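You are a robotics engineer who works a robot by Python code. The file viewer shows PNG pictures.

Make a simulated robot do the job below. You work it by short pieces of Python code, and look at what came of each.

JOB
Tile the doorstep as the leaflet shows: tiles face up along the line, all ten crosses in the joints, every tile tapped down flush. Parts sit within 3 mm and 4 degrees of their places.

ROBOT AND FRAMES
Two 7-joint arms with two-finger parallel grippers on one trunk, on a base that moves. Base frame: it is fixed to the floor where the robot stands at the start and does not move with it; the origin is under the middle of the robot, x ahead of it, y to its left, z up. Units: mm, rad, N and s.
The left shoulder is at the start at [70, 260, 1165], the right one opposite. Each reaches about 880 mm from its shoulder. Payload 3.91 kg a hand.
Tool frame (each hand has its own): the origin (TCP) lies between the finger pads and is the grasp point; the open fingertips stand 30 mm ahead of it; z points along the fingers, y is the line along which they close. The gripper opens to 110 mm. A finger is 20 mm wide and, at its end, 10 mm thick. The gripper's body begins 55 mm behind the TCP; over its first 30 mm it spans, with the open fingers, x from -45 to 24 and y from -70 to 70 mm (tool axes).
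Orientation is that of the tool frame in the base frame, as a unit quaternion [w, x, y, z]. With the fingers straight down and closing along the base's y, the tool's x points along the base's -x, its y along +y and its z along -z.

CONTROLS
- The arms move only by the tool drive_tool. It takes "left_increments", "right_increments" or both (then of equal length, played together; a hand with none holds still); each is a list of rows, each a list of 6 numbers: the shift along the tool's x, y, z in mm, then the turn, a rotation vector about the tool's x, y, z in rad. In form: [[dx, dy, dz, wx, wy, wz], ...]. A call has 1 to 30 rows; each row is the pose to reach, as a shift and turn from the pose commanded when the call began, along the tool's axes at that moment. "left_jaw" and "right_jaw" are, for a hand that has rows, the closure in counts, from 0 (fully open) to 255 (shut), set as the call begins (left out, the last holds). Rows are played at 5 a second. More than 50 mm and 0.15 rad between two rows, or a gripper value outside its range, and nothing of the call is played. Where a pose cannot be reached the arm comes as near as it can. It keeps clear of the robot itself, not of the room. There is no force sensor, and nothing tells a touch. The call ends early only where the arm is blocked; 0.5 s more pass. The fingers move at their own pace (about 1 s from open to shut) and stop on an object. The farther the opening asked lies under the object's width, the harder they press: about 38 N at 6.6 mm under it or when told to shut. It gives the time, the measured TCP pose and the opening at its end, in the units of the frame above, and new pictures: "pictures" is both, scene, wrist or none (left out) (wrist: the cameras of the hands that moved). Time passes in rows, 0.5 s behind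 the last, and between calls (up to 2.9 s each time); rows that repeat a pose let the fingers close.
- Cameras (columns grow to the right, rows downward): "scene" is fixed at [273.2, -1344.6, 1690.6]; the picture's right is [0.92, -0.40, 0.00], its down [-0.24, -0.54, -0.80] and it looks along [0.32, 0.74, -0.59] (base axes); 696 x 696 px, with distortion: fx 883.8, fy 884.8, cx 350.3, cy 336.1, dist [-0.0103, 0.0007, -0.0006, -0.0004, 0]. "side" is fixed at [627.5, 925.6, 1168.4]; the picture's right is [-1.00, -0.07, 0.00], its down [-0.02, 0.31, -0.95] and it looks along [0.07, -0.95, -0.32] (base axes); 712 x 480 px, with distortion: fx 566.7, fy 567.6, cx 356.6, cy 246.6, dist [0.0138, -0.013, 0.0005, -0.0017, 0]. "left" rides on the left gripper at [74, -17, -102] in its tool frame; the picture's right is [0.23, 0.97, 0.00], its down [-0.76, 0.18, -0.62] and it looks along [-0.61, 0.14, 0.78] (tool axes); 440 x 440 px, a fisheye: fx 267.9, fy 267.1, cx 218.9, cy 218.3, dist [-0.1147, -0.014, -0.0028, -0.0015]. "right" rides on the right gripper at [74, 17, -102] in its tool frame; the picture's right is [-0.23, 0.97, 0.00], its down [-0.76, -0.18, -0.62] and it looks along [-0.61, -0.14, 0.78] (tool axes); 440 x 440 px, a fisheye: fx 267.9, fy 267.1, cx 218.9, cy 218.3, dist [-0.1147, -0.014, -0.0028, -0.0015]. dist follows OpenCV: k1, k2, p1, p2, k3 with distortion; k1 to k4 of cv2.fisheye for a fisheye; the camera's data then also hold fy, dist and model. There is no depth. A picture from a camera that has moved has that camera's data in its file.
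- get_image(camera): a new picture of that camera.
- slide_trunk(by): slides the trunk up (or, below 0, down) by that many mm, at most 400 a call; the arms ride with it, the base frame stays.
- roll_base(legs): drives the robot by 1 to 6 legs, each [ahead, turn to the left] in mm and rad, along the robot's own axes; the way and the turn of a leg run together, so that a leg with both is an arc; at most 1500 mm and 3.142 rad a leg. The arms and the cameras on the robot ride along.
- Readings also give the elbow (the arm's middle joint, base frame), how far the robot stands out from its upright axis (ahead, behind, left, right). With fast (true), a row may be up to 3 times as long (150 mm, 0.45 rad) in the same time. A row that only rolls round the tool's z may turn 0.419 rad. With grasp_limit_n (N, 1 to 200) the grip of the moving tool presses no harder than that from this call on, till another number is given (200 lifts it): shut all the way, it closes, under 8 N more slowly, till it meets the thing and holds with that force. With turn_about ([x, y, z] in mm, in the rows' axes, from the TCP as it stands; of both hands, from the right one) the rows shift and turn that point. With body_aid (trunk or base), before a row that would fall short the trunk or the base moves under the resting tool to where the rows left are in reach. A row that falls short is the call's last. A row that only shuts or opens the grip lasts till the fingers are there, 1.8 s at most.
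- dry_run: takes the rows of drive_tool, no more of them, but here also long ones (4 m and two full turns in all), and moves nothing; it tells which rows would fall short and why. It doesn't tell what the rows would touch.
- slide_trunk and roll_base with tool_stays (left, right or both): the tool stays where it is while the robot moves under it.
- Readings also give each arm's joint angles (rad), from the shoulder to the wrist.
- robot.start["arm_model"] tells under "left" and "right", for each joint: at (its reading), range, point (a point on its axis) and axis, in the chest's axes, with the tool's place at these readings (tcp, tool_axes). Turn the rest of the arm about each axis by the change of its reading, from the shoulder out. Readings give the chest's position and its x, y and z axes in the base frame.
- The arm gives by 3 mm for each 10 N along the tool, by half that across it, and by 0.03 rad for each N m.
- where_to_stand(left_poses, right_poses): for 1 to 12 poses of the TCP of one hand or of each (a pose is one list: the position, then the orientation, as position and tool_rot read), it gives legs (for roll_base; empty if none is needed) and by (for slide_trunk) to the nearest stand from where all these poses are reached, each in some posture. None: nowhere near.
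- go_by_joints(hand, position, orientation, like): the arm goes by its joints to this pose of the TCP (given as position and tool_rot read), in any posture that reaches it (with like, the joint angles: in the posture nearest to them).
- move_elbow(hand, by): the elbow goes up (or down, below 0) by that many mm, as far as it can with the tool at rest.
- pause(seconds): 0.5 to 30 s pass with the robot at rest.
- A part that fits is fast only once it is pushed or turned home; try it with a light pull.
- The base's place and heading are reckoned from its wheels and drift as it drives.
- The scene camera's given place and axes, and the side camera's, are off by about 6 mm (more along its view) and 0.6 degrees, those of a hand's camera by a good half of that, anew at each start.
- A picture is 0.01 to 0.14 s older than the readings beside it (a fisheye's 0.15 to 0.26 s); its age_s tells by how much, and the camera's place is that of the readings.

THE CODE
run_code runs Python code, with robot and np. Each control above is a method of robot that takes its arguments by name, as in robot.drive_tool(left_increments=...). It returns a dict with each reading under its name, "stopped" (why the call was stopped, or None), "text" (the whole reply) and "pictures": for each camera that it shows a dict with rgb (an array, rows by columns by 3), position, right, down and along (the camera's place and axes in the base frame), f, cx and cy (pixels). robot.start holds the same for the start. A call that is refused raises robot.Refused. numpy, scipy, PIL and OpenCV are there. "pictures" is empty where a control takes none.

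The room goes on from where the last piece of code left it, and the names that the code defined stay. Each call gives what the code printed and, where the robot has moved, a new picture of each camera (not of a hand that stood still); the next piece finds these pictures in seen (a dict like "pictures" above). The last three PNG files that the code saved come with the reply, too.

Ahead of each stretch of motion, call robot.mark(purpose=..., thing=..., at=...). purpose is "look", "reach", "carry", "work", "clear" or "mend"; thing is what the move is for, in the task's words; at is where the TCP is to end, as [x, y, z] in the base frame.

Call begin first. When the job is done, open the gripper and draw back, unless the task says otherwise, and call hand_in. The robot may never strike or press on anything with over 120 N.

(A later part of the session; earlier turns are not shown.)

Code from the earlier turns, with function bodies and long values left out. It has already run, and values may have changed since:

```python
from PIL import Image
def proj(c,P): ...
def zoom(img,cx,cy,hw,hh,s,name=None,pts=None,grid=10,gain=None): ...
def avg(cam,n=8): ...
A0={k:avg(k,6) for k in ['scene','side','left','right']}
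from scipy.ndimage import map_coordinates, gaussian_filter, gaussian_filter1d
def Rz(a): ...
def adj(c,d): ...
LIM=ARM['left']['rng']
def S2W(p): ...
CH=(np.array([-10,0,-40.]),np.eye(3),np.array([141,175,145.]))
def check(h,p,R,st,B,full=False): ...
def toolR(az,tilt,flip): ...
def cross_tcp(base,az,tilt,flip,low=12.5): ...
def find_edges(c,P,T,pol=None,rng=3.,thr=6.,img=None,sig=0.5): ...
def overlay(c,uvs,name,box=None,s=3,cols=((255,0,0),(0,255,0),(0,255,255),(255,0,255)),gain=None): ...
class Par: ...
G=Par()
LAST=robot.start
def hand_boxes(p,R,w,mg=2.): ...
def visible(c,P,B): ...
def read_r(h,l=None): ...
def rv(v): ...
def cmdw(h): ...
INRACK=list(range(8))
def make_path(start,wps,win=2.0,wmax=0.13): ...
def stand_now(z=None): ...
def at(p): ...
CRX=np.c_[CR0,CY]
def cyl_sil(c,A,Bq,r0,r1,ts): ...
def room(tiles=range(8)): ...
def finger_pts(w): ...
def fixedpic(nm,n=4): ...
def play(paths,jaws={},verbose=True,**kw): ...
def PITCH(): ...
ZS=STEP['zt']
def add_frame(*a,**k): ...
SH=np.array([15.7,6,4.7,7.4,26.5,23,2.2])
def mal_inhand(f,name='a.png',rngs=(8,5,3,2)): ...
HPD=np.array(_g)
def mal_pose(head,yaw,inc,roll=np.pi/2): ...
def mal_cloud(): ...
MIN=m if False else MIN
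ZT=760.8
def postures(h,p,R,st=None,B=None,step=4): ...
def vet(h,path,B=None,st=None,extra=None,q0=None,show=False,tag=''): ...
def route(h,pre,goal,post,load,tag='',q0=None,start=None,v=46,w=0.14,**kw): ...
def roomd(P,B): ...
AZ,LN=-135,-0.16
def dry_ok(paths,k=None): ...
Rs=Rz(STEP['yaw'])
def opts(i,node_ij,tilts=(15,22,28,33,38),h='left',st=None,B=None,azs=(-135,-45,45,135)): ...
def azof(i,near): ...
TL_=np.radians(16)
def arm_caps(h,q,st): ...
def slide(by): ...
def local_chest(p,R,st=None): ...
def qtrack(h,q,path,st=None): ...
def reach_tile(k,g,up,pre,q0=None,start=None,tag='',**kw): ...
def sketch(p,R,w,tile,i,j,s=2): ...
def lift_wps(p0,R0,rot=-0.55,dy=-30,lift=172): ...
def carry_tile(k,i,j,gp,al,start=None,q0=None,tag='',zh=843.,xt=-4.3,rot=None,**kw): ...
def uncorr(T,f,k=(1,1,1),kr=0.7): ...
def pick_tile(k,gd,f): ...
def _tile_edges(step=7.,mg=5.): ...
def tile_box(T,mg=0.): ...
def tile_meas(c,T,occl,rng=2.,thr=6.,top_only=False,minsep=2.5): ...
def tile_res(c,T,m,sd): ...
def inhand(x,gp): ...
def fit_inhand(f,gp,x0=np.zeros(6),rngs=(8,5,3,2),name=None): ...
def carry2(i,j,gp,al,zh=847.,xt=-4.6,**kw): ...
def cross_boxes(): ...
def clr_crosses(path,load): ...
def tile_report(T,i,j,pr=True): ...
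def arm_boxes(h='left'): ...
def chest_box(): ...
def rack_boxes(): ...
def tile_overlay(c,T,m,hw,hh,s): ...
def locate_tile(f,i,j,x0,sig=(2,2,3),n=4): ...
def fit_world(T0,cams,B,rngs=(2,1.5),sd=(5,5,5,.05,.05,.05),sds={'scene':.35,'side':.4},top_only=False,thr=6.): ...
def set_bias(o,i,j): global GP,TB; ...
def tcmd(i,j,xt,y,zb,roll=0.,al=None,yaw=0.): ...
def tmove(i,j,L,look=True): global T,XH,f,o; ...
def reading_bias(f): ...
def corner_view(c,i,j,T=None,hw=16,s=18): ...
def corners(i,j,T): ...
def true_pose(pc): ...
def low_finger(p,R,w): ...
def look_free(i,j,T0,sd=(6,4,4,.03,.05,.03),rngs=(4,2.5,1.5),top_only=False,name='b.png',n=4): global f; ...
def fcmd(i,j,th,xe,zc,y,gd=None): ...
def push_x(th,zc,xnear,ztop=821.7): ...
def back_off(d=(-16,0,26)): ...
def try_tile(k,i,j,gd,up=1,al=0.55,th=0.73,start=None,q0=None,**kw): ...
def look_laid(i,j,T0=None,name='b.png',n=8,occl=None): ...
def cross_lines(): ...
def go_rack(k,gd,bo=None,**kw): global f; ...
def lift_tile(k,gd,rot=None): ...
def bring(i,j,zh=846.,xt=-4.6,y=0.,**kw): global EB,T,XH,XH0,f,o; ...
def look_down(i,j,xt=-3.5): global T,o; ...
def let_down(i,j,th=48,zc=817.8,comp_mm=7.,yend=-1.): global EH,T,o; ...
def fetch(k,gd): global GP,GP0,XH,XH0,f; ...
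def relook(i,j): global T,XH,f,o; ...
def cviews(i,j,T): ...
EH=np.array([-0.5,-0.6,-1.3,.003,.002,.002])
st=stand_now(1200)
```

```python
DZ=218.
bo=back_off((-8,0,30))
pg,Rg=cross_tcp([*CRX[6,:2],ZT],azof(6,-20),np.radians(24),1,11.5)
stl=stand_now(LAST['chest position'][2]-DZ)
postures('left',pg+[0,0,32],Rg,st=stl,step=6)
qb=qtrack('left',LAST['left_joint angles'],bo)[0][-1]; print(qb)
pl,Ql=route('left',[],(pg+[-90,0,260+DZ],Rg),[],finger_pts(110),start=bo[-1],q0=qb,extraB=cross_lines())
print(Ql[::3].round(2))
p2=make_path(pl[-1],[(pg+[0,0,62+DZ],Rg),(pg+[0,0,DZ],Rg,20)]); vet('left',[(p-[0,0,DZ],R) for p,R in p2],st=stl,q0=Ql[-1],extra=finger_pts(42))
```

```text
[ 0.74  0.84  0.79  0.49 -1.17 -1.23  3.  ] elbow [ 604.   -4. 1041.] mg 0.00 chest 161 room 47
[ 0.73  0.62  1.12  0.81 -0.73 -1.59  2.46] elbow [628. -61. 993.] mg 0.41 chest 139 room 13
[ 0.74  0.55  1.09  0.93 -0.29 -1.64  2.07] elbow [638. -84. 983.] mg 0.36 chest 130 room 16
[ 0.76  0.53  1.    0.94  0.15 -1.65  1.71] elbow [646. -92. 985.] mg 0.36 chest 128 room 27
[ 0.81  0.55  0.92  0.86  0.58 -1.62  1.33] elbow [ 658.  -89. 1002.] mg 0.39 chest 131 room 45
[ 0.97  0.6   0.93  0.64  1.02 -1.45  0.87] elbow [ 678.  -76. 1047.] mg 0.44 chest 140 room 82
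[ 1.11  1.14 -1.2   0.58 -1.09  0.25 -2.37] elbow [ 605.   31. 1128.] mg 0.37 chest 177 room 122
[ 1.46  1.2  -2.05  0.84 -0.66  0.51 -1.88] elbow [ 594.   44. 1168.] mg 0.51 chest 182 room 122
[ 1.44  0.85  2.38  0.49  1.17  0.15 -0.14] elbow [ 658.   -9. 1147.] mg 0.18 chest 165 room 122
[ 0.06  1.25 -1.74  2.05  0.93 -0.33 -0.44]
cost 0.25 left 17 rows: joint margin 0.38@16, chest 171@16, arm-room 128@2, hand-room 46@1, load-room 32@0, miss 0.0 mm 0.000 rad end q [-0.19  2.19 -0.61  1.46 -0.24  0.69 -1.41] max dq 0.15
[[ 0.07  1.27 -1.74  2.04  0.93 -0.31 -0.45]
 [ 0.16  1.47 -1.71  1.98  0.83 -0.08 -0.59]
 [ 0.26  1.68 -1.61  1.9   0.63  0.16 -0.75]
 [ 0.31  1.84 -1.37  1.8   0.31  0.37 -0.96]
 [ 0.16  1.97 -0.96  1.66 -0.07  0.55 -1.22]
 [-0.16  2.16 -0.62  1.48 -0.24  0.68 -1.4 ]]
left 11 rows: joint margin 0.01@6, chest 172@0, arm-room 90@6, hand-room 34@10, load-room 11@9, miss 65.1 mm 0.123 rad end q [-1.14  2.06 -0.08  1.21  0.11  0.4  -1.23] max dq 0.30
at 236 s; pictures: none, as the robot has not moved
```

```python
TYAW=np.radians(72); TINC=0.17; PIV=330.
def tap_cmd(i,j,h,d=(0,0),ztop=822.3,yaw=None,frac=1.):
    "TCP pose with the mallet's rim h above the tile's middle(+d); the stroke is a turn about the wrist"
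    yaw=TYAW if yaw is None else yaw; u=np.array([np.cos(yaw),np.sin(yaw),0]); c=S2W([-PITCH()*(i+.5)+d[0],PITCH()*(j+.5)+d[1],ztop])
    head=c-u*(25*np.cos(TINC)-40*np.sin(TINC))+[0,0,40*np.cos(TINC)+25*np.sin(TINC)]; my=u*np.cos(TINC)-[0,0,np.sin(TINC)]; pv=head-my*PIV
    inc=TINC-frac*h/PIV; my=u*np.cos(inc)-[0,0,np.sin(inc)]; hd=pv+my*PIV; hd[2]=ztop+h+40*np.cos(inc)+25*abs(np.sin(inc)); return mal_pose(hd,yaw,inc,-np.pi/2)
g0=tap_cmd(0,0,45); s=check('right',*tap_cmd(0,0,0),stl,room(INRACK),True); print(s)
pr,Qr=route('right',[],(g0[0]+[0,0,DZ],g0[1]),[],mal_cloud(),extraB=cross_lines())
print(Qr[::2].round(2))
L=[]
for j in range(4): L+=[(*tap_cmd(0,j,45),45),(*tap_cmd(0,j,0),45),(*tap_cmd(0,j,45),45)]
pp=make_path(g0,L,win=0.1); Q,o_=vet('right',pp,st=stl,q0=Qr[-1],extra=mal_cloud(),show=True)
```

```text
(np.float64(0.5966551182698097), array([ 1.26,  0.95, -1.96,  1.71, -0.36,  1.11, -0.89]), np.float64(161.91666861235655), np.float64(89.49826774047145), np.float64(186.2177450912999))
cost 0.17 right 12 rows: joint margin 0.11@0, chest 163@11, arm-room 281@11, hand-room 254@9, load-room 265@11, miss 0.0 mm 0.000 rad end q [ 1.29  0.95 -2.05  1.72 -0.11  1.19 -0.8 ] max dq 0.22
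[[ 0.75  1.81 -2.11  1.7   1.36  1.07  0.1 ]
 [ 0.69  1.69 -1.98  1.73  1.14  1.12  0.  ]
 [ 0.73  1.54 -1.84  1.77  0.78  1.19 -0.21]
 [ 0.89  1.37 -1.83  1.78  0.36  1.23 -0.47]
 [ 1.11  1.17 -1.93  1.75  0.06  1.22 -0.67]
 [ 1.27  0.98 -2.04  1.72 -0.09  1.19 -0.79]]
right 20 rows: joint margin 0.38@18, chest 50@19, arm-room 44@12, hand-room 21@12, load-room 4@12, miss 0.0 mm 0.000 rad end q [ 1.03 -0.01 -1.83  1.57 -0.    0.36 -0.57] max dq 0.11
[[  1.33   0.94  -2.1    1.72  -0.16   1.14  -0.81   0.46 161.81  90.09  25.54  16.4   -0.    -0.  ]
 [  1.32   0.94  -2.08   1.72  -0.14   1.16  -0.81   0.48 162.18  90.38  29.99  27.51  -0.    -0.  ]
 [  1.27   0.93  -2.03   1.76  -0.1    1.13  -0.78   0.53 160.44  75.03  37.75  46.7   -0.    -0.  ]
 [  1.24   0.87  -2.     1.81  -0.07   1.01  -0.75   0.57 155.09  53.26  37.75  46.7   -0.    -0.  ]
 [  1.21   0.8   -1.97   1.85  -0.05   0.9   -0.72   0.59 148.38  46.45  37.75  46.7   -0.    -0.  ]
 [  1.18   0.72  -1.95   1.87  -0.03   0.8   -0.69   0.62 140.31  46.45  37.75  46.7   -0.    -0.  ]
 [  1.21   0.7   -1.98   1.87  -0.09   0.73  -0.66   0.59 138.91  44.68  23.02  10.09  -0.    -0.  ]
 [  1.19   0.71  -1.96   1.88  -0.05   0.77  -0.68   0.61 139.3   45.85  32.56  33.89  -0.    -0.  ]
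 [  1.16   0.65  -1.93   1.88  -0.02   0.72  -0.67   0.63 133.    46.45  37.75  46.7   -0.    -0.  ]
 [  1.14   0.56  -1.91   1.88  -0.01   0.63  -0.65   0.63 122.68  46.45  37.75  46.7   -0.    -0.  ]
 [  1.12   0.46  -1.89   1.86  -0.     0.55  -0.63   0.65 111.29  46.45  37.75  46.7   -0.    -0.  ]
 [  1.1    0.37  -1.88   1.83   0.     0.49  -0.62   0.69  99.68  46.35  36.88  44.56  -0.    -0.  ]
 [  1.13   0.36  -1.91   1.82  -0.06   0.43  -0.56   0.66  99.66  44.35  20.52   3.79  -0.    -0.  ]
 [  1.1    0.37  -1.88   1.83  -0.01   0.48  -0.61   0.68  99.72  46.15  35.14  40.29  -0.    -0.  ]
 [  1.08   0.28  -1.87   1.79   0.     0.44  -0.6    0.68  88.74  46.45  37.75  46.7   -0.    -0.  ]
 [  1.06   0.18  -1.85   1.72   0.     0.4   -0.59   0.58  75.3   46.45  37.75  46.7   -0.    -0.  ]
 [  1.05   0.07  -1.84   1.65   0.     0.37  -0.58   0.47  61.45  46.45  37.75  46.7   -0.    -0.  ]
 [  1.04  -0.01  -1.84   1.57  -0.01   0.35  -0.55   0.39  50.51  46.05  34.28  38.15  -0.    -0.  ]
 [  1.05  -0.02  -1.85   1.57  -0.06   0.31  -0.5    0.38  50.98  44.47  21.35   5.89  -0.    -0.  ]
 [  1.03  -0.01  -1.83   1.57  -0.     0.36  -0.57   0.39  50.28  46.45  37.75  46.7   -0.    -0.  ]]
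at 236 s; pictures: none, as the robot has not moved
```

```python
qh=np.array([1.46,1.2,-2.05,0.84,-0.66,0.51,-1.88]); PK=(pg+[-80,0,230],Rg)
qpk=qtrack('left',qh,make_path((pg+[0,0,32],Rg),[(pg+[0,0,62],Rg),PK]),stl)[0][-1]; print(qpk)
pl,Ql=route('left',[],(PK[0]+[0,0,DZ],Rg),[],finger_pts(110),start=bo[-1],q0=qb,extraB=cross_lines(),qg=qpk,ntry=1)
print(Ql[::3].round(2))
p2=make_path(PK,[(pg+[0,0,62],Rg),(pg,Rg,20)]); _=vet('left',p2,st=stl,q0=Ql[-1],extra=finger_pts(42))
caps=arm_caps('left',Ql[-1],stl); print([(a.round(),b.round(),r) for a,b,r in caps])
def boxes_of(caps):
    out=[]
    for a,b,r in caps:
        d=b-a; L=np.linalg.norm(d); x=d/L; y=np.cross(x,[.1,.2,1]); y/=np.linalg.norm(y); out.append(((a+b)/2,np.c_[x,y,np.cross(x,y)],np.array([L/2+r*.6,r,r])))
    return out
Bx=boxes_of(caps)+hand_boxes(*PK,42,5.); P=np.array([S2W([-x,155.2*(j+.5),822]) for j in range(4) for x in(5,75,150)])
for nm in('scene','side'): print(nm,visible(adj(A0[nm],G.v[nm]),P,Bx+[(np.array([stl[0],stl[1],stl[3]])+Rz(stl[2])@CH[0],Rz(stl[2]),CH[2]+10)])*1)
```

```text
[ 2.18  1.49 -1.93  1.18 -1.46  0.16 -2.09]
cost 0.64 left 20 rows: joint margin 0.01@19, chest 185@0, arm-room 110@4, hand-room 41@2, load-room 29@0, miss 0.0 mm 0.000 rad end q [ 2.15  1.49 -1.9   1.18 -1.46  0.16 -2.09] max dq 0.64
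[[ 0.08  1.26 -1.74  2.04  0.91 -0.32 -0.46]
 [ 0.23  1.34 -1.71  1.98  0.68 -0.25 -0.63]
 [ 0.4   1.43 -1.65  1.91  0.39 -0.16 -0.84]
 [ 0.58  1.51 -1.55  1.81  0.04 -0.05 -1.1 ]
 [ 0.79  1.55 -1.38  1.65 -0.42  0.06 -1.42]
 [ 1.02  1.55 -1.18  1.44 -0.91  0.12 -1.78]
 [ 1.87  1.5  -1.61  1.19 -1.43  0.13 -2.08]]
left 10 rows: joint margin 0.05@0, chest 179@9, arm-room 108@9, hand-room 34@9, load-room 11@8, miss 0.0 mm 0.000 rad end q [ 1.34  1.16 -2.04  0.77 -0.56  0.55 -1.84] max dq 0.16
[(array([ 347., -412., 1200.]), array([ 394., -276., 1200.]), 75), (array([ 394., -276., 1200.]), array([ 495.,   89., 1224.]), 68), (array([ 495.,   89., 1224.]), array([ 709.,  166., 1280.]), 60), (array([ 709.,  166., 1280.]), array([ 736.,  167., 1207.]), 55), (array([ 736.,  167., 1207.]), array([ 786.,  149., 1089.]), 62)]
scene [1 1 1 1 1 1 1 1 1 1 1 1]
side [1 1 1 1 1 1 1 1 1 1 1 1]
at 236 s; pictures: none, as the robot has not moved
```

```python
for az,tl,dp in((-20,50,(-40,0,220)),(-10,60,(-30,0,220)),(-20,42,(-40,0,190))):
    PK=(pg+dp,toolR(np.radians(az),np.radians(tl),1))
    qpk=qtrack('left',qh,make_path((pg+[0,0,32],Rg),[(pg+[0,0,62],Rg),PK]),stl)[0][-1]; print(az,tl,qpk)
    pl,Ql=route('left',[],(PK[0]+[0,0,DZ],PK[1]),[],finger_pts(110),start=bo[-1],q0=qb,extraB=cross_lines(),qg=qpk,ntry=1)
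    p2=make_path(PK,[(pg+[0,0,62],Rg),(pg,Rg,20)]); _=vet('left',p2,st=stl,q0=Ql[-1],extra=finger_pts(42))
    Bx=boxes_of(arm_caps('left',Ql[-1],stl))+hand_boxes(*PK,42,5.); print(visible(adj(A0['side'],G.v['side']),P,Bx)*1)
```

```text
-20 50 [ 1.89  1.66 -1.83  1.32 -0.84  0.39 -1.99]
cost 0.26 left 18 rows: joint margin 0.47@0, chest 185@0, arm-room 110@4, hand-room 42@2, load-room 30@0, miss 0.0 mm 0.000 rad end q [ 0.74  1.71 -0.94  1.37 -0.54  0.48 -1.81] max dq 0.12
left 9 rows: joint margin 0.26@4, chest 167@8, arm-room 108@8, hand-room 34@8, load-room 11@7, miss 0.0 mm 0.000 rad end q [ 1.1   1.02 -1.18  0.31 -1.1   0.3  -2.53] max dq 0.25
[1 1 1 1 1 1 1 1 1 1 1 1]
-10 60 [ 1.76  1.75 -1.86  1.49 -0.44  0.25 -1.75]
cost 0.19 left 17 rows: joint margin 0.47@0, chest 185@0, arm-room 117@4, hand-room 45@1, load-room 31@0, miss 0.0 mm 0.000 rad end q [ 0.55  1.78 -1.05  1.51 -0.    0.29 -1.49] max dq 0.09
left 11 rows: joint margin 0.24@10, chest 166@10, arm-room 108@10, hand-room 34@10, load-room 11@9, miss 0.0 mm 0.000 rad end q [ 1.1   1.   -1.18  0.28 -1.1   0.3  -2.55] max dq 0.35
[1 1 1 1 1 1 1 1 1 1 1 1]
-20 42 [ 1.88  1.6  -1.88  1.27 -0.92  0.35 -2.01]
cost 0.29 left 19 rows: joint margin 0.47@0, chest 185@0, arm-room 107@5, hand-room 40@2, load-room 29@0, miss 0.0 mm 0.000 rad end q [ 0.97  1.6  -1.03  1.28 -0.86  0.38 -1.97] max dq 0.14
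left 9 rows: joint margin 0.33@4, chest 171@8, arm-room 108@8, hand-room 34@8, load-room 11@7, miss 0.0 mm 0.000 rad end q [ 1.08  1.06 -1.26  0.44 -1.04  0.33 -2.41] max dq 0.20
[1 1 1 1 1 1 1 1 1 1 1 1]
at 236 s; pictures: none, as the robot has not moved
```

```python
for z in(1150,1175):
    st=stand_now(z); print('z',z)
    for i,j in zip((6,4,5),(0,1,2)): opts(i,(1,j),tilts=(15,22,30),st=st,azs=(-135,))
DZ=258.; stl=stand_now(LAST['chest position'][2]-DZ)
pg,Rg=cross_tcp([*CRX[6,:2],ZT],azof(6,-20),np.radians(27),1,11.5); postures('left',pg,Rg,st=stl,step=6)
for az,tl,dp in((-20,50,(-40,0,220)),(-20,42,(-40,0,190)),(-35,45,(-40,0,200))):
    PK=(pg+dp,toolR(np.radians(az),np.radians(tl),1))
    qpk=qtrack('left',qh,make_path((pg+[0,0,32],Rg),[(pg+[0,0,62],Rg),PK]),stl)[0][-1]; print(az,tl,qpk)
    pl,Ql=route('left',[],(PK[0]+[0,0,DZ],PK[1]),[],finger_pts(110),start=bo[-1],q0=qb,extraB=cross_lines(),qg=qpk,ntry=1)
    p2=make_path(PK,[(pg+[0,0,62],Rg),(pg,Rg,20)]); _=vet('left',p2,st=stl,q0=Ql[-1],extra=finger_pts(42))
    Bx=boxes_of(arm_caps('left',Ql[-1],stl))+hand_boxes(*PK,42,5.); print(visible(adj(A0['side'],G.v['side']),P,Bx)*1)
```

```text
z 1150
6 (1, 0) tilt 15 pick [(70, 0.36, 43), (-20, 0.27, 43)] place [(-135, 0.16, 77)]
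6 (1, 0) tilt 22 pick [(70, 0.23, 36), (-20, 0.32, 36)] place [(-135, 0.24, 70)]
6 (1, 0) tilt 30 pick [(70, 0.1, 26), (-20, 0.36, 26)] place [(-135, 0.33, 60)]
4 (1, 1) tilt 15 pick [(-154, 0.08, 12)] place [(-135, 0.22, 77)]
4 (1, 1) tilt 22 pick [(-154, 0.02, 10), (-64, 0.17, 7)] place [(-135, 0.22, 70)]
4 (1, 1) tilt 30 pick [(-64, 0.11, 26)] place [(-135, 0.24, 60)]
5 (1, 2) tilt 15 pick [(28, 0.01, 47)] place []
5 (1, 2) tilt 22 pick [(28, 0.15, 39)] place []
5 (1, 2) tilt 30 pick [(28, 0.28, 29)] place []
z 1175
6 (1, 0) tilt 15 pick [(70, 0.35, 43), (-20, 0.22, 43)] place [(-135, 0.16, 77)]
6 (1, 0) tilt 22 pick [(70, 0.23, 36), (-20, 0.27, 36)] place [(-135, 0.24, 70)]
6 (1, 0) tilt 30 pick [(70, 0.1, 26), (-20, 0.31, 26)] place [(-135, 0.33, 60)]
4 (1, 1) tilt 15 pick [(-154, 0.14, 12)] place [(-135, 0.25, 77)]
4 (1, 1) tilt 22 pick [(-64, 0.2, 7)] place [(-135, 0.25, 70)]
4 (1, 1) tilt 30 pick [(-64, 0.06, 26)] place [(-135, 0.27, 60)]
5 (1, 2) tilt 15 pick [] place []
5 (1, 2) tilt 22 pick [(28, 0.1, 39)] place []
5 (1, 2) tilt 30 pick [(28, 0.23, 29)] place [(-135, 0.02, 60)]
[ 0.72  0.79  0.98  0.58 -1.17 -1.35  2.92] elbow [606. -15. 984.] mg 0.08 chest 156 room -4
[ 0.75  0.6   1.2   0.86 -0.73 -1.62  2.41] elbow [632. -67. 951.] mg 0.39 chest 137 room -26
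[ 0.75  0.53  1.15  0.97 -0.29 -1.66  2.03] elbow [642. -89. 942.] mg 0.34 chest 129 room -12
[ 0.77  0.52  1.05  0.98  0.15 -1.67  1.67] elbow [649. -96. 945.] mg 0.34 chest 127 room 1
[ 0.82  0.54  0.96  0.91  0.58 -1.64  1.3 ] elbow [658. -92. 960.] mg 0.36 chest 130 room 15
[ 0.95  0.59  0.95  0.71  1.02 -1.51  0.86] elbow [ 675.  -78. 1001.] mg 0.44 chest 139 room 44
[ 1.02  1.18 -1.03  0.65 -1.09  0.21 -2.37] elbow [ 587.   41. 1085.] mg 0.37 chest 180 room 90
[ 1.42  1.25 -1.96  0.88 -0.66  0.49 -1.91] elbow [ 580.   53. 1128.] mg 0.61 chest 185 room 98
[ 1.54  0.86  2.49  0.65  1.09  0.21 -0.33] elbow [ 660.   -8. 1128.] mg 0.08 chest 166 room 93
-20 50 [ 2.03  1.65 -1.79  1.29 -1.03  0.35 -2.04]
cost 0.30 left 19 rows: joint margin 0.47@0, chest 185@0, arm-room 112@4, hand-room 42@2, load-room 29@0, miss 0.0 mm 0.000 rad end q [ 0.8   1.71 -0.83  1.35 -0.73  0.48 -1.86] max dq 0.13
left 9 rows: joint margin 0.20@4, chest 178@8, arm-room 83@8, hand-room 30@8, load-room 10@8, miss 0.0 mm 0.000 rad end q [ 0.97  1.15 -0.86  0.58 -1.16  0.12 -2.48] max dq 0.21
[1 1 1 1 1 1 1 1 1 1 1 1]
-20 42 [ 2.02  1.59 -1.86  1.24 -1.09  0.32 -2.05]
cost 0.28 left 19 rows: joint margin 0.43@18, chest 185@0, arm-room 110@4, hand-room 40@2, load-room 29@0, miss 0.0 mm 0.000 rad end q [ 0.89  1.6  -0.77  1.26 -1.04  0.35 -2.02] max dq 0.17
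left 9 rows: joint margin 0.22@3, chest 179@8, arm-room 86@8, hand-room 30@8, load-room 10@8, miss 0.0 mm 0.000 rad end q [ 0.99  1.16 -0.93  0.61 -1.14  0.15 -2.44] max dq 0.16
[1 1 1 1 1 1 1 1 1 1 1 1]
-35 45 [ 2.08  1.47 -1.97  0.96 -1.2   0.63 -2.42]
cost 0.52 left 22 rows: joint margin 0.09@21, chest 185@0, arm-room 98@6, hand-room 38@2, load-room 29@0, miss 0.0 mm 0.000 rad end q [ 1.52  1.44 -1.24  0.85 -1.37  0.49 -2.56] max dq 0.17
left 9 rows: joint margin 0.13@0, chest 182@8, arm-room 98@8, hand-room 30@8, load-room 10@8, miss 0.0 mm 0.000 rad end q [ 1.12  1.22 -1.33  0.75 -0.96  0.33 -2.21] max dq 0.10
[1 1 1 1 1 1 1 1 1 1 1 1]
at 236 s; pictures: none, as the robot has not moved
```

```python
DZ=248.; stl=stand_now(LAST['chest position'][2]-DZ)
PK=(pg+[-40,0,220],toolR(np.radians(-22),np.radians(48),1))
qpk=qtrack('left',qh,make_path((pg+[0,0,32],Rg),[(pg+[0,0,62],Rg),PK]),stl)[0][-1]
p0,R0=cmdw('left'); pre=[(p0+Rs@[-3.6,0,2],R0,10),(p0+Rs@[-8,0,30],R0,25)]
pl,Ql=route('left',pre,(PK[0]+[0,0,DZ],PK[1]),[],finger_pts(110),extraB=cross_lines(),qg=qpk,ntry=1)
g0=tap_cmd(0,0,60); pr,Qr=route('right',[],(g0[0]+[0,0,DZ],g0[1]),[],mal_cloud(),extraB=cross_lines(),v=34,w=0.1)
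print(len(pl),len(pr)); print([(round(low_finger(p+EH[:3],R,110)[0],1),low_finger(p+EH[:3],R,110)[1][0].round(1)) for p,R in pl[:5]])
_=vet('right',[g0],st=stl,q0=Qr[-1],extra=mal_cloud()); _=vet('left',[PK],st=stl,q0=Ql[-1],extra=finger_pts(110))
n=max(len(pl),len(pr)); pl+=[pl[-1]]*(n-len(pl)); pr=[cmdw('right')]*(n-len(pr))+pr
dry_ok({'left':pl,'right':pr})
robot.mark(purpose='carry',thing='mallet',at=at(g0[0])); r=play({'left':pl,'right':pr}); r=slide(-DZ)
```

```text
cost 0.26 left 21 rows: joint margin 0.48@2, chest 180@0, arm-room 111@6, hand-room 42@3, load-room 1@0, miss 0.0 mm 0.000 rad end q [ 0.68  1.69 -0.71  1.31 -0.79  0.5  -1.92] max dq 0.13
cost 0.17 right 15 rows: joint margin 0.10@0, chest 167@14, arm-room 310@12, hand-room 285@11, load-room 310@14, miss 0.0 mm 0.000 rad end q [ 1.31  1.   -1.98  1.79 -0.12  1.2  -0.76] max dq 0.16
21 15
[(np.float64(820.3), np.float64(-162.4)), (np.float64(832.3), np.float64(-165.2)), (np.float64(846.5), np.float64(-158.9)), (np.float64(854.1), np.float64(-140.2)), (np.float64(860.6), np.float64(-117.4))]
right 1 rows: joint margin 0.59@0, chest 167@0, arm-room 91@0, hand-room 44@0, load-room 62@0, miss 0.0 mm 0.000 rad end q [ 1.31  1.   -1.98  1.79 -0.12  1.2  -0.76] max dq 0.00
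left 1 rows: joint margin 0.68@0, chest 197@0, arm-room 185@0, hand-room 148@0, load-room 106@0, miss 0.0 mm 0.000 rad end q [ 0.68  1.69 -0.71  1.31 -0.79  0.5  -1.92] max dq 0.00
dry: every row is in reach
left t 240.5 err [ 1.02 -0.82 -2.57] mrad [ 4.64  4.11 -1.05] w 109.7 q [0.693, 1.679, -0.714, 1.307, -0.805, 0.487, -1.932] chest z 1417.1
right t 240.5 err [-2.46  0.62 -1.76] mrad [-5.58 -5.22 -2.57] w 21.9 q [1.33, 1.002, -2.016, 1.798, -0.087, 1.185, -0.744] chest z 1417.1
None chest 1417.1 -> 1170.8 [-680.0, 260.0] [array([ 1.31, -0.77, -2.67]), array([-3.23,  1.03,  0.24])]
at 244 s; pictures: scene, right, left, side
```

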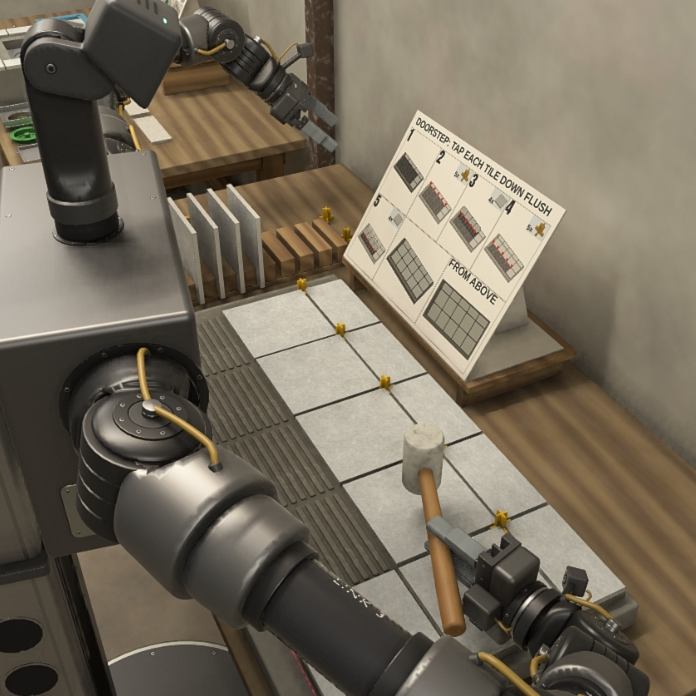

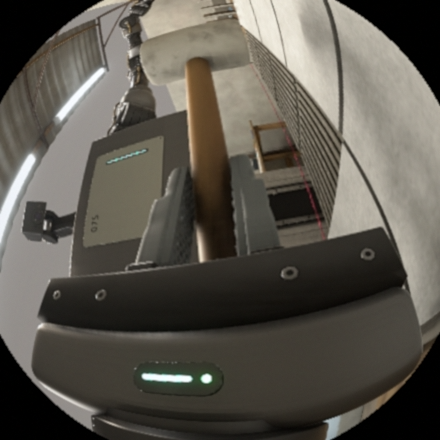

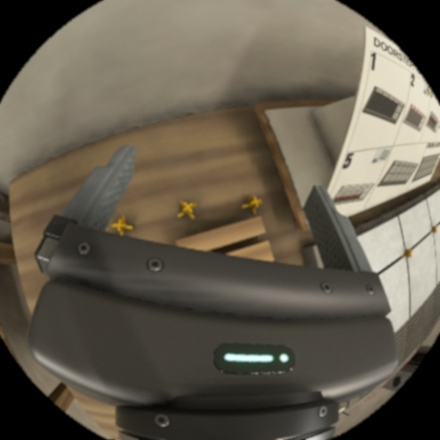

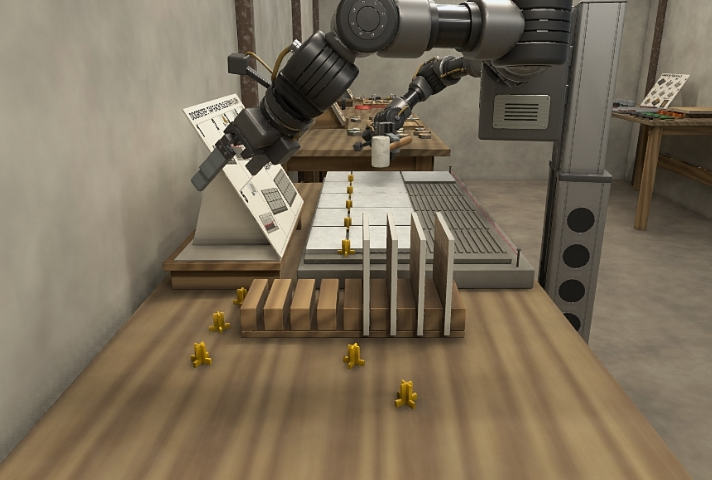

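```python
print(G.v['mals'])
def mal_world(name='b.png',rngs=(4,2.5,1.5)):
    p,R=cmdw('right'); H0=p+R@MIN['p']; F0=R@MIN['F']; cs={nm:fixedpic(nm,4) for nm in('scene','side')}; R_,Lh=G.v['mals'][:2]
    def geo(c,x):
        H=H0+x[:3]; F=rv(x[3:])@F0; P,T=cyl_sil(c,H-F[:,0]*Lh,H+F[:,0]*Lh,R_,R_,np.linspace(.15,.85,8)); P=list(P);T=list(T)
        for s in(-1,1):
            C=H+s*F[:,0]*Lh; v=c['position']-C; fac=s*(v@F[:,0])>0; v=v-(v@F[:,0])*F[:,0]; v/=np.linalg.norm(v); w=np.cross(F[:,0],v); v=-v if fac else v
            for a in np.linspace(-.9,.9,7): P.append(C+(R_-1.)*(np.cos(a)*v+np.sin(a)*w)); T.append(-np.sin(a)*v+np.cos(a)*w)
        return np.array(P),np.array(T)
    Q=Par(); Q.add('x',np.zeros(6),[5,5,5,.03,.03,.03])
    for rg in rngs:
        ms={}
        for nm,c in cs.items():
            P,T=geo(c,Q.v['x']); ok,uv,n,b=find_edges(c,P,T,None,rng=rg,thr=5); ms[nm]=(ok,uv[ok],n[ok])
        Q.solve(lambda d:[((proj(c,geo(c,d['x'])[0][ms[nm][0]])-ms[nm][1])*ms[nm][2]).sum(1)/0.4 for nm,c in cs.items()])
    x=Q.v['x']; print('head error (step axes)',x[:3]@Rs,x[3:]@Rs*1000,'rms %.2f'%Q.rms)
    ims=[]
    for nm,c in cs.items():
        u,v=proj(c,H0)[0].round(); k=45 if nm=='scene' else 25; ims.append(overlay(c,[proj(c,geo(c,x)[0]),ms[nm][1]],None,(u-k,v-k,u+k,v+k),450/k/2*2/1 if False else (10 if nm=='scene' else 18)))
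    if name: Image.fromarray(np.hstack(ims)).save(name)
    return x
XM=mal_world()
fr=add_frame('right',avg('right',4),LAST['right_grip_width']); M2=mal_inhand(fr); print(M2['p']-MIN['p'])
BASE={nm:fixedpic(nm,12) for nm in('scene','side')}
for j in range(4): T=look_laid(0,j,name=None)
```

```text
[ 24.99  40.18   8.07  10.53 248.  ]
head error (step axes) [-1.25 -2.78 -5.02] [ 24.38 -10.52  -0.01] rms 0.73
mallet in hand: turn deg [-6.8  -1.74 -1.38] head shift [  3.9   -2.78 -15.46] rms 0.80
[ 0.92  3.18 -4.66]
rms 0.65 [29, 38]
far top edge x (right,left) [-2.46 -2.7 ] y 0.57 far bottom z [814.73 813.83] yaw 1.6 roll -6.0 mrad, tilt -0.3 deg
rms 0.86 [49, 57]
far top edge x (right,left) [-3.51 -2.68] y 0.80 far bottom z [813.82 813.83] yaw -5.5 roll 0.0 mrad, tilt -0.4 deg
rms 0.44 [57, 46]
far top edge x (right,left) [-2.62 -1.88] y 1.15 far bottom z [813.62 813.38] yaw -5.0 roll -1.6 mrad, tilt -0.2 deg
rms 0.35 [58, 31]
far top edge x (right,left) [-3.46 -3.38] y -0.35 far bottom z [814.18 814.14] yaw -0.5 roll -0.3 mrad, tilt -0.1 deg
at 244 s; pictures: b.png, a.png
```

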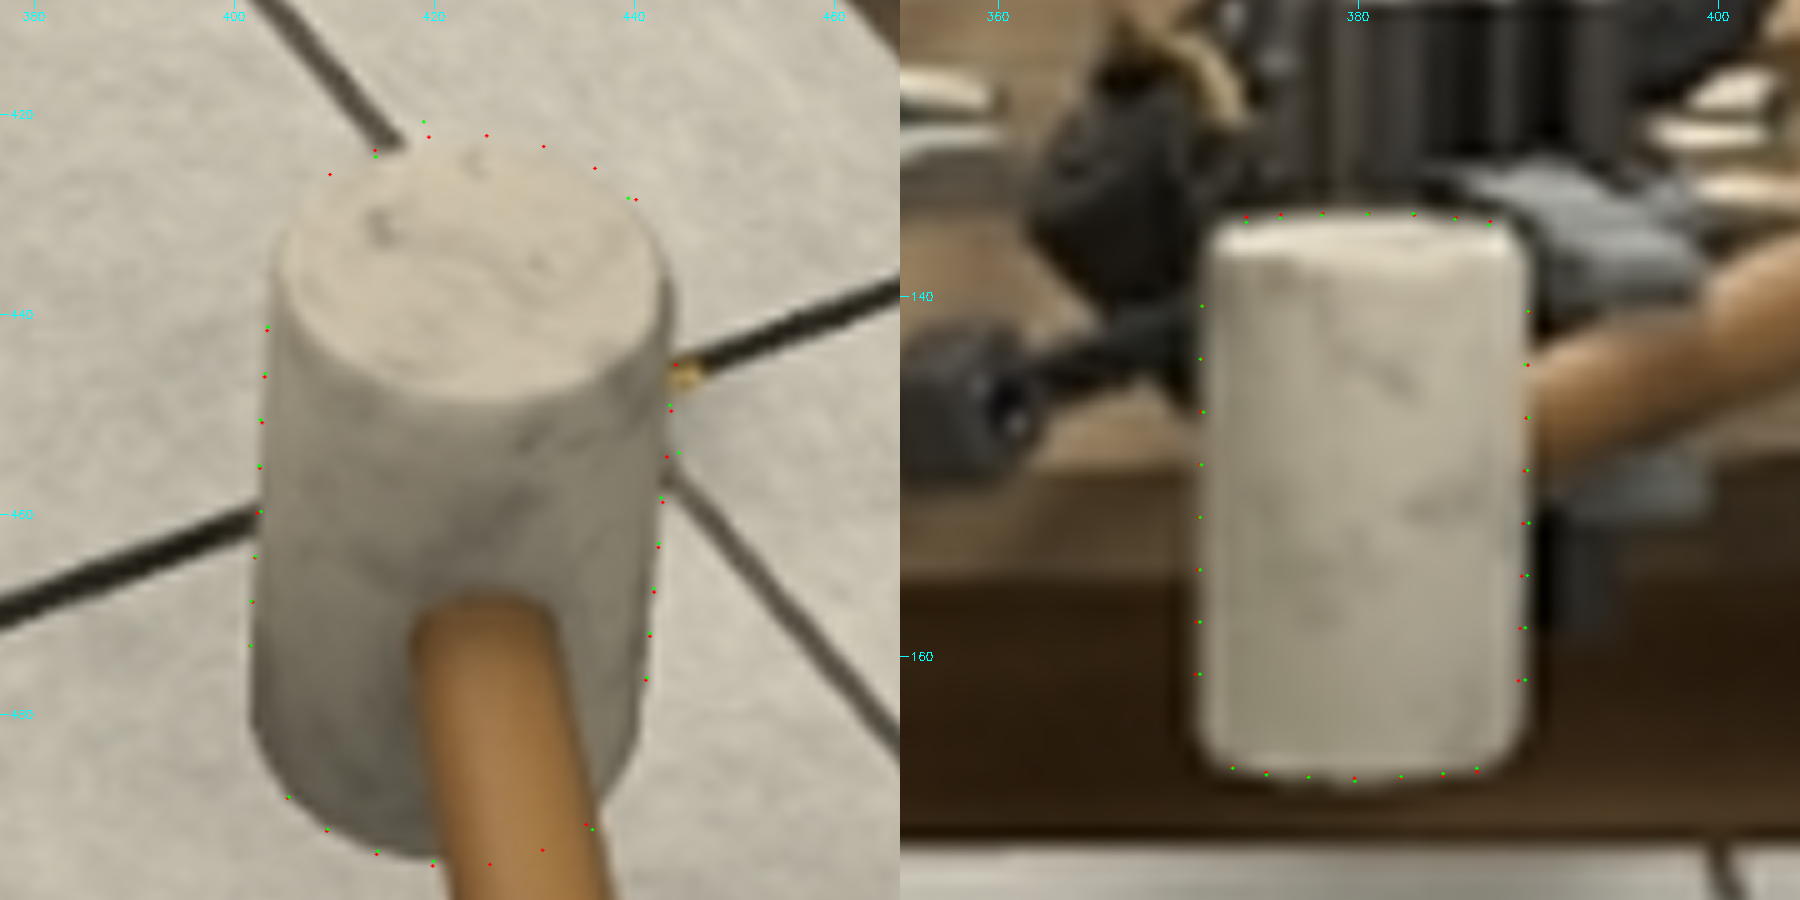

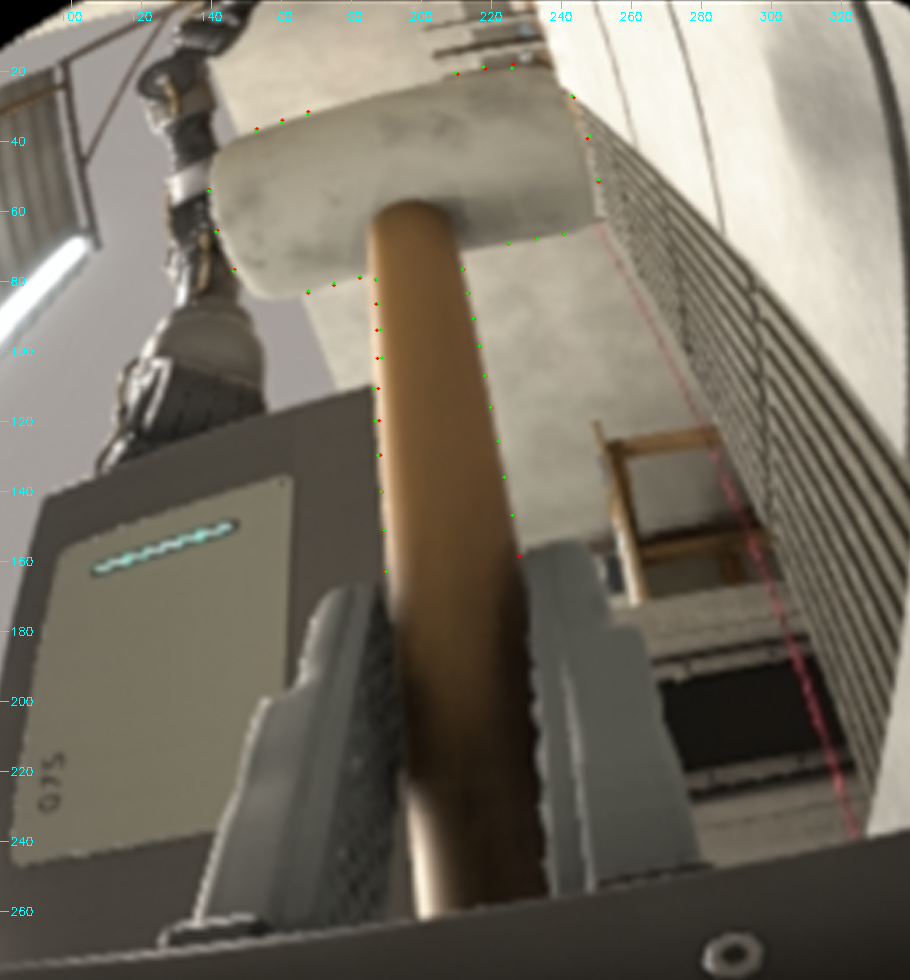

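```python
def line_w(c,A,B,dn,occl,half=3.6,n=40):
    "equivalent dark width (px) of the joint from A to B and the place of its middle"
    g=(np.asarray(c['rgb'],float)/255)**2.2@[.3,.5,.2]; P=A+(B-A)*np.linspace(0,1,n)[:,None]; ok=visible(c,P+dn*14,occl)&visible(c,P-dn*14,occl)&visible(c,P+(B-A)/np.linalg.norm(B-A)*4,occl)&visible(c,P-(B-A)/np.linalg.norm(B-A)*4,occl)
    if ok.sum()<4: return np.nan,np.nan,0
    P=P[ok]; uv=proj(c,P); t=proj(c,P+(B-A)*.01)-uv; t/=np.linalg.norm(t,axis=1)[:,None]; nn=np.c_[-t[:,1],t[:,0]]; nn*=np.sign(((proj(c,P+dn)-uv)*nn).sum(1))[:,None]
    s=np.arange(-half-2.5,half+2.51,.125); xy=uv[:,None]+s[None,:,None]*nn[:,None]; pr=np.median(map_coordinates(g,[xy[...,1],xy[...,0]],order=3),0) if False else map_coordinates(g,[xy[...,1],xy[...,0]],order=3).mean(0)
    a=pr[s<-half].mean(); b=pr[s>half].mean(); base=a+(b-a)*np.clip(s/2+.5,0,1); d=(1-pr/base)*(np.abs(s)<=half); w=d.sum()*.125
    return w,(np.maximum(d,0)**2*s).sum()/(np.maximum(d,0)**2).sum(),int(ok.sum())
def occl_now(): return cross_boxes()+arm_boxes()+arm_boxes('right')+[chest_box()]+[(b[0],b[1],b[2]+2) for b in rack_boxes()]+hand_boxes(*cmdw('left'),LAST['left_grip_width'],8.)+hand_boxes(*cmdw('right'),22,8.)+mal_boxes()
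def mal_boxes():
    p,R=cmdw('right'); H=p+R@MIN['p']; F=R@MIN['F']; return [(H,F,np.array([50,33,33.])),(H-F[:,1]*137,F,np.array([18,118,18.]))]
def gauge(i,cs=None,n=10):
    cs=cs or {nm:fixedpic(nm,n) for nm in('scene','side')}; B=occl_now(); P_=PITCH(); ey=Rs[:,1]; ex=Rs[:,0]; out={}
    for j in range(4):
        row=[]
        for nm,c in cs.items():
            hf=4.2 if nm=='scene' else 2.6
            w=[line_w(c,S2W([-P_*i-a,P_*j,ZS+.5]),S2W([-P_*i-b,P_*j,ZS+.5]),ey,B,hf) for a,b in((22,75),(80,140))]; w0=line_w(c,S2W([22,P_*j,ZS]),S2W([58,P_*j,ZS]),ey,B,hf)
            row.append('%s %.2f %.2f (fixed %.2f) at %+.2f %+.2f'%(nm,w[0][0],w[1][0],w0[0],w[0][1],w[1][1])); out[nm,j]=(w,w0)
        w=[line_w(cs['scene'],S2W([-P_*i,P_*j+a,ZS+.5]),S2W([-P_*i,P_*j+b,ZS+.5]),ex,B,4.2) for a,b in((25,75),(80,125))]; out['far',j]=w
        print('joint right of',(i,j),' | '.join(row),'| far joint %.2f %.2f'%(w[0][0],w[1][0]))
    return out
g0_=gauge(0,BASE)
Image.fromarray(zoom(BASE['side']['rgb'],385,215,80,52,9,gain=1)).save('c.png')
```

```text
joint right of (0, 0) scene nan nan (fixed 3.53) at +nan +nan | side 0.44 0.43 (fixed 0.39) at +1.05 +0.97 | far joint 2.29 1.92
joint right of (0, 1) scene nan 3.27 (fixed 2.92) at +nan +0.57 | side 0.25 0.14 (fixed 0.36) at +0.86 -0.01 | far joint nan 2.26
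joint right of (0, 2) scene 2.64 2.56 (fixed 2.30) at +0.76 +0.82 | side 0.33 0.32 (fixed 0.53) at -0.43 -0.38 | far joint 1.95 1.74
joint right of (0, 3) scene 1.48 1.46 (fixed 1.82) at +0.59 +0.63 | side 0.76 0.77 (fixed 0.61) at -0.78 -0.77 | far joint 2.25 2.07
at 244 s; pictures: c.png
```

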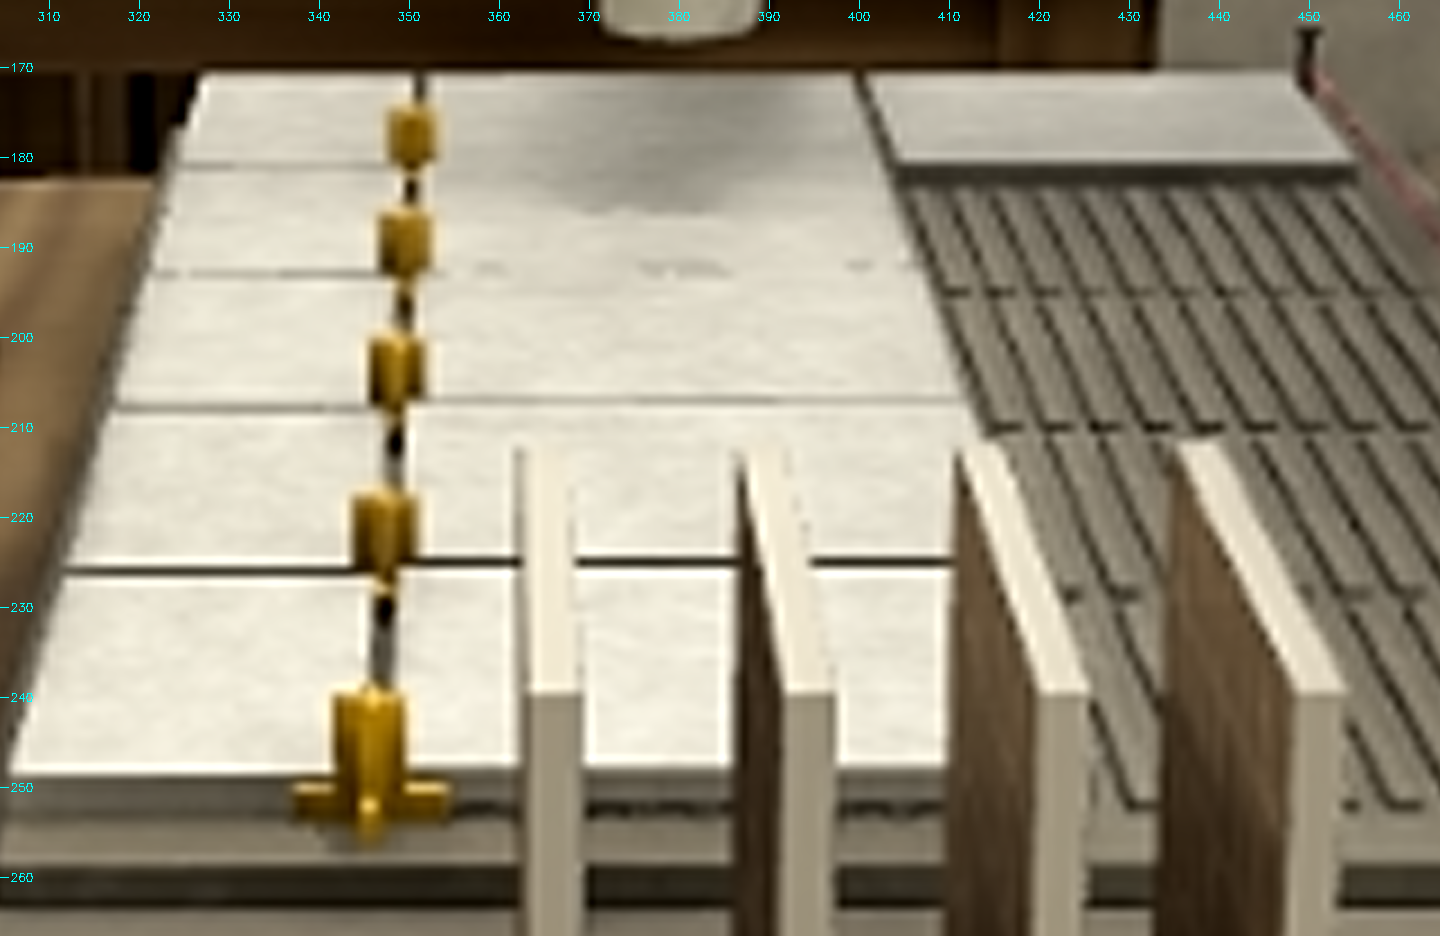

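```python
SAG=5.
def tap_rows(i,j,deep,n=2,hold=1,H=60.,d=(0,0),ztop=822.):
    up_=tap_cmd(i,j,H,d,ztop); dn=tap_cmd(i,j,SAG-deep,d,ztop); return ([dn]*(1+hold)+[up_,up_])*n
path=tap_rows(0,0,10.)[:-1]; _=vet('right',path,extra=mal_cloud()); dry_ok({'right':path})
robot.mark(purpose='work',thing='tile',at=at(path[0][0])); r=play({'right':path},fast=True,pictures='both')
RT=r; pR=read_r('right')[0].copy()
for nm,c in r['pictures'].items(): print(nm,c.get('age_s'))
A1={nm:fixedpic(nm,12) for nm in('scene','side')}; g1_=gauge(0,A1); T=look_laid(0,0,name=None)
c2=avg('right',3)
Image.fromarray(np.hstack([r['pictures']['right']['rgb'],c2['rgb'].astype(np.uint8)])).resize((1760,880)).save('a.png')
Image.fromarray(zoom(A1['side']['rgb'],385,215,80,52,9,gain=1)).save('c.png')
```

```text
right 7 rows: joint margin 0.43@5, chest 164@5, arm-room 89@0, hand-room 17@0, load-room -4@0, miss 0.0 mm 0.000 rad end q [ 1.33  1.   -2.03  1.79 -0.07  1.2  -0.73] max dq 0.13
dry: every row is in reach
right t 246.2 err [-1.71  2.41 -0.56] mrad [-4.94  2.38 -3.92] w 21.9 q [1.314, 1.0, -2.002, 1.796, -0.098, 1.183, -0.75] chest z 1170.6
scene 0.065
right 0.205
joint right of (0, 0) scene nan nan (fixed 3.52) at +nan +nan | side 0.49 0.38 (fixed 0.35) at +0.66 +1.15 | far joint 2.28 1.94
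joint right of (0, 1) scene nan 3.29 (fixed 2.93) at +nan +0.57 | side 0.26 0.15 (fixed 0.32) at +0.85 -0.03 | far joint nan 2.26
joint right of (0, 2) scene 2.64 2.57 (fixed 2.30) at +0.76 +0.81 | side 0.40 0.35 (fixed 0.57) at -0.39 -0.35 | far joint 1.93 1.73
joint right of (0, 3) scene 1.49 1.46 (fixed 1.83) at +0.59 +0.63 | side 0.70 0.74 (fixed 0.64) at -0.77 -0.77 | far joint 2.26 2.07
rms 0.58 [29, 36]
far top edge x (right,left) [-2.66 -2.6 ] y -0.18 far bottom z [814.75 814.15] yaw -0.4 roll -4.0 mrad, tilt -0.1 deg
at 246 s; pictures: scene, side, a.png, c.png
```

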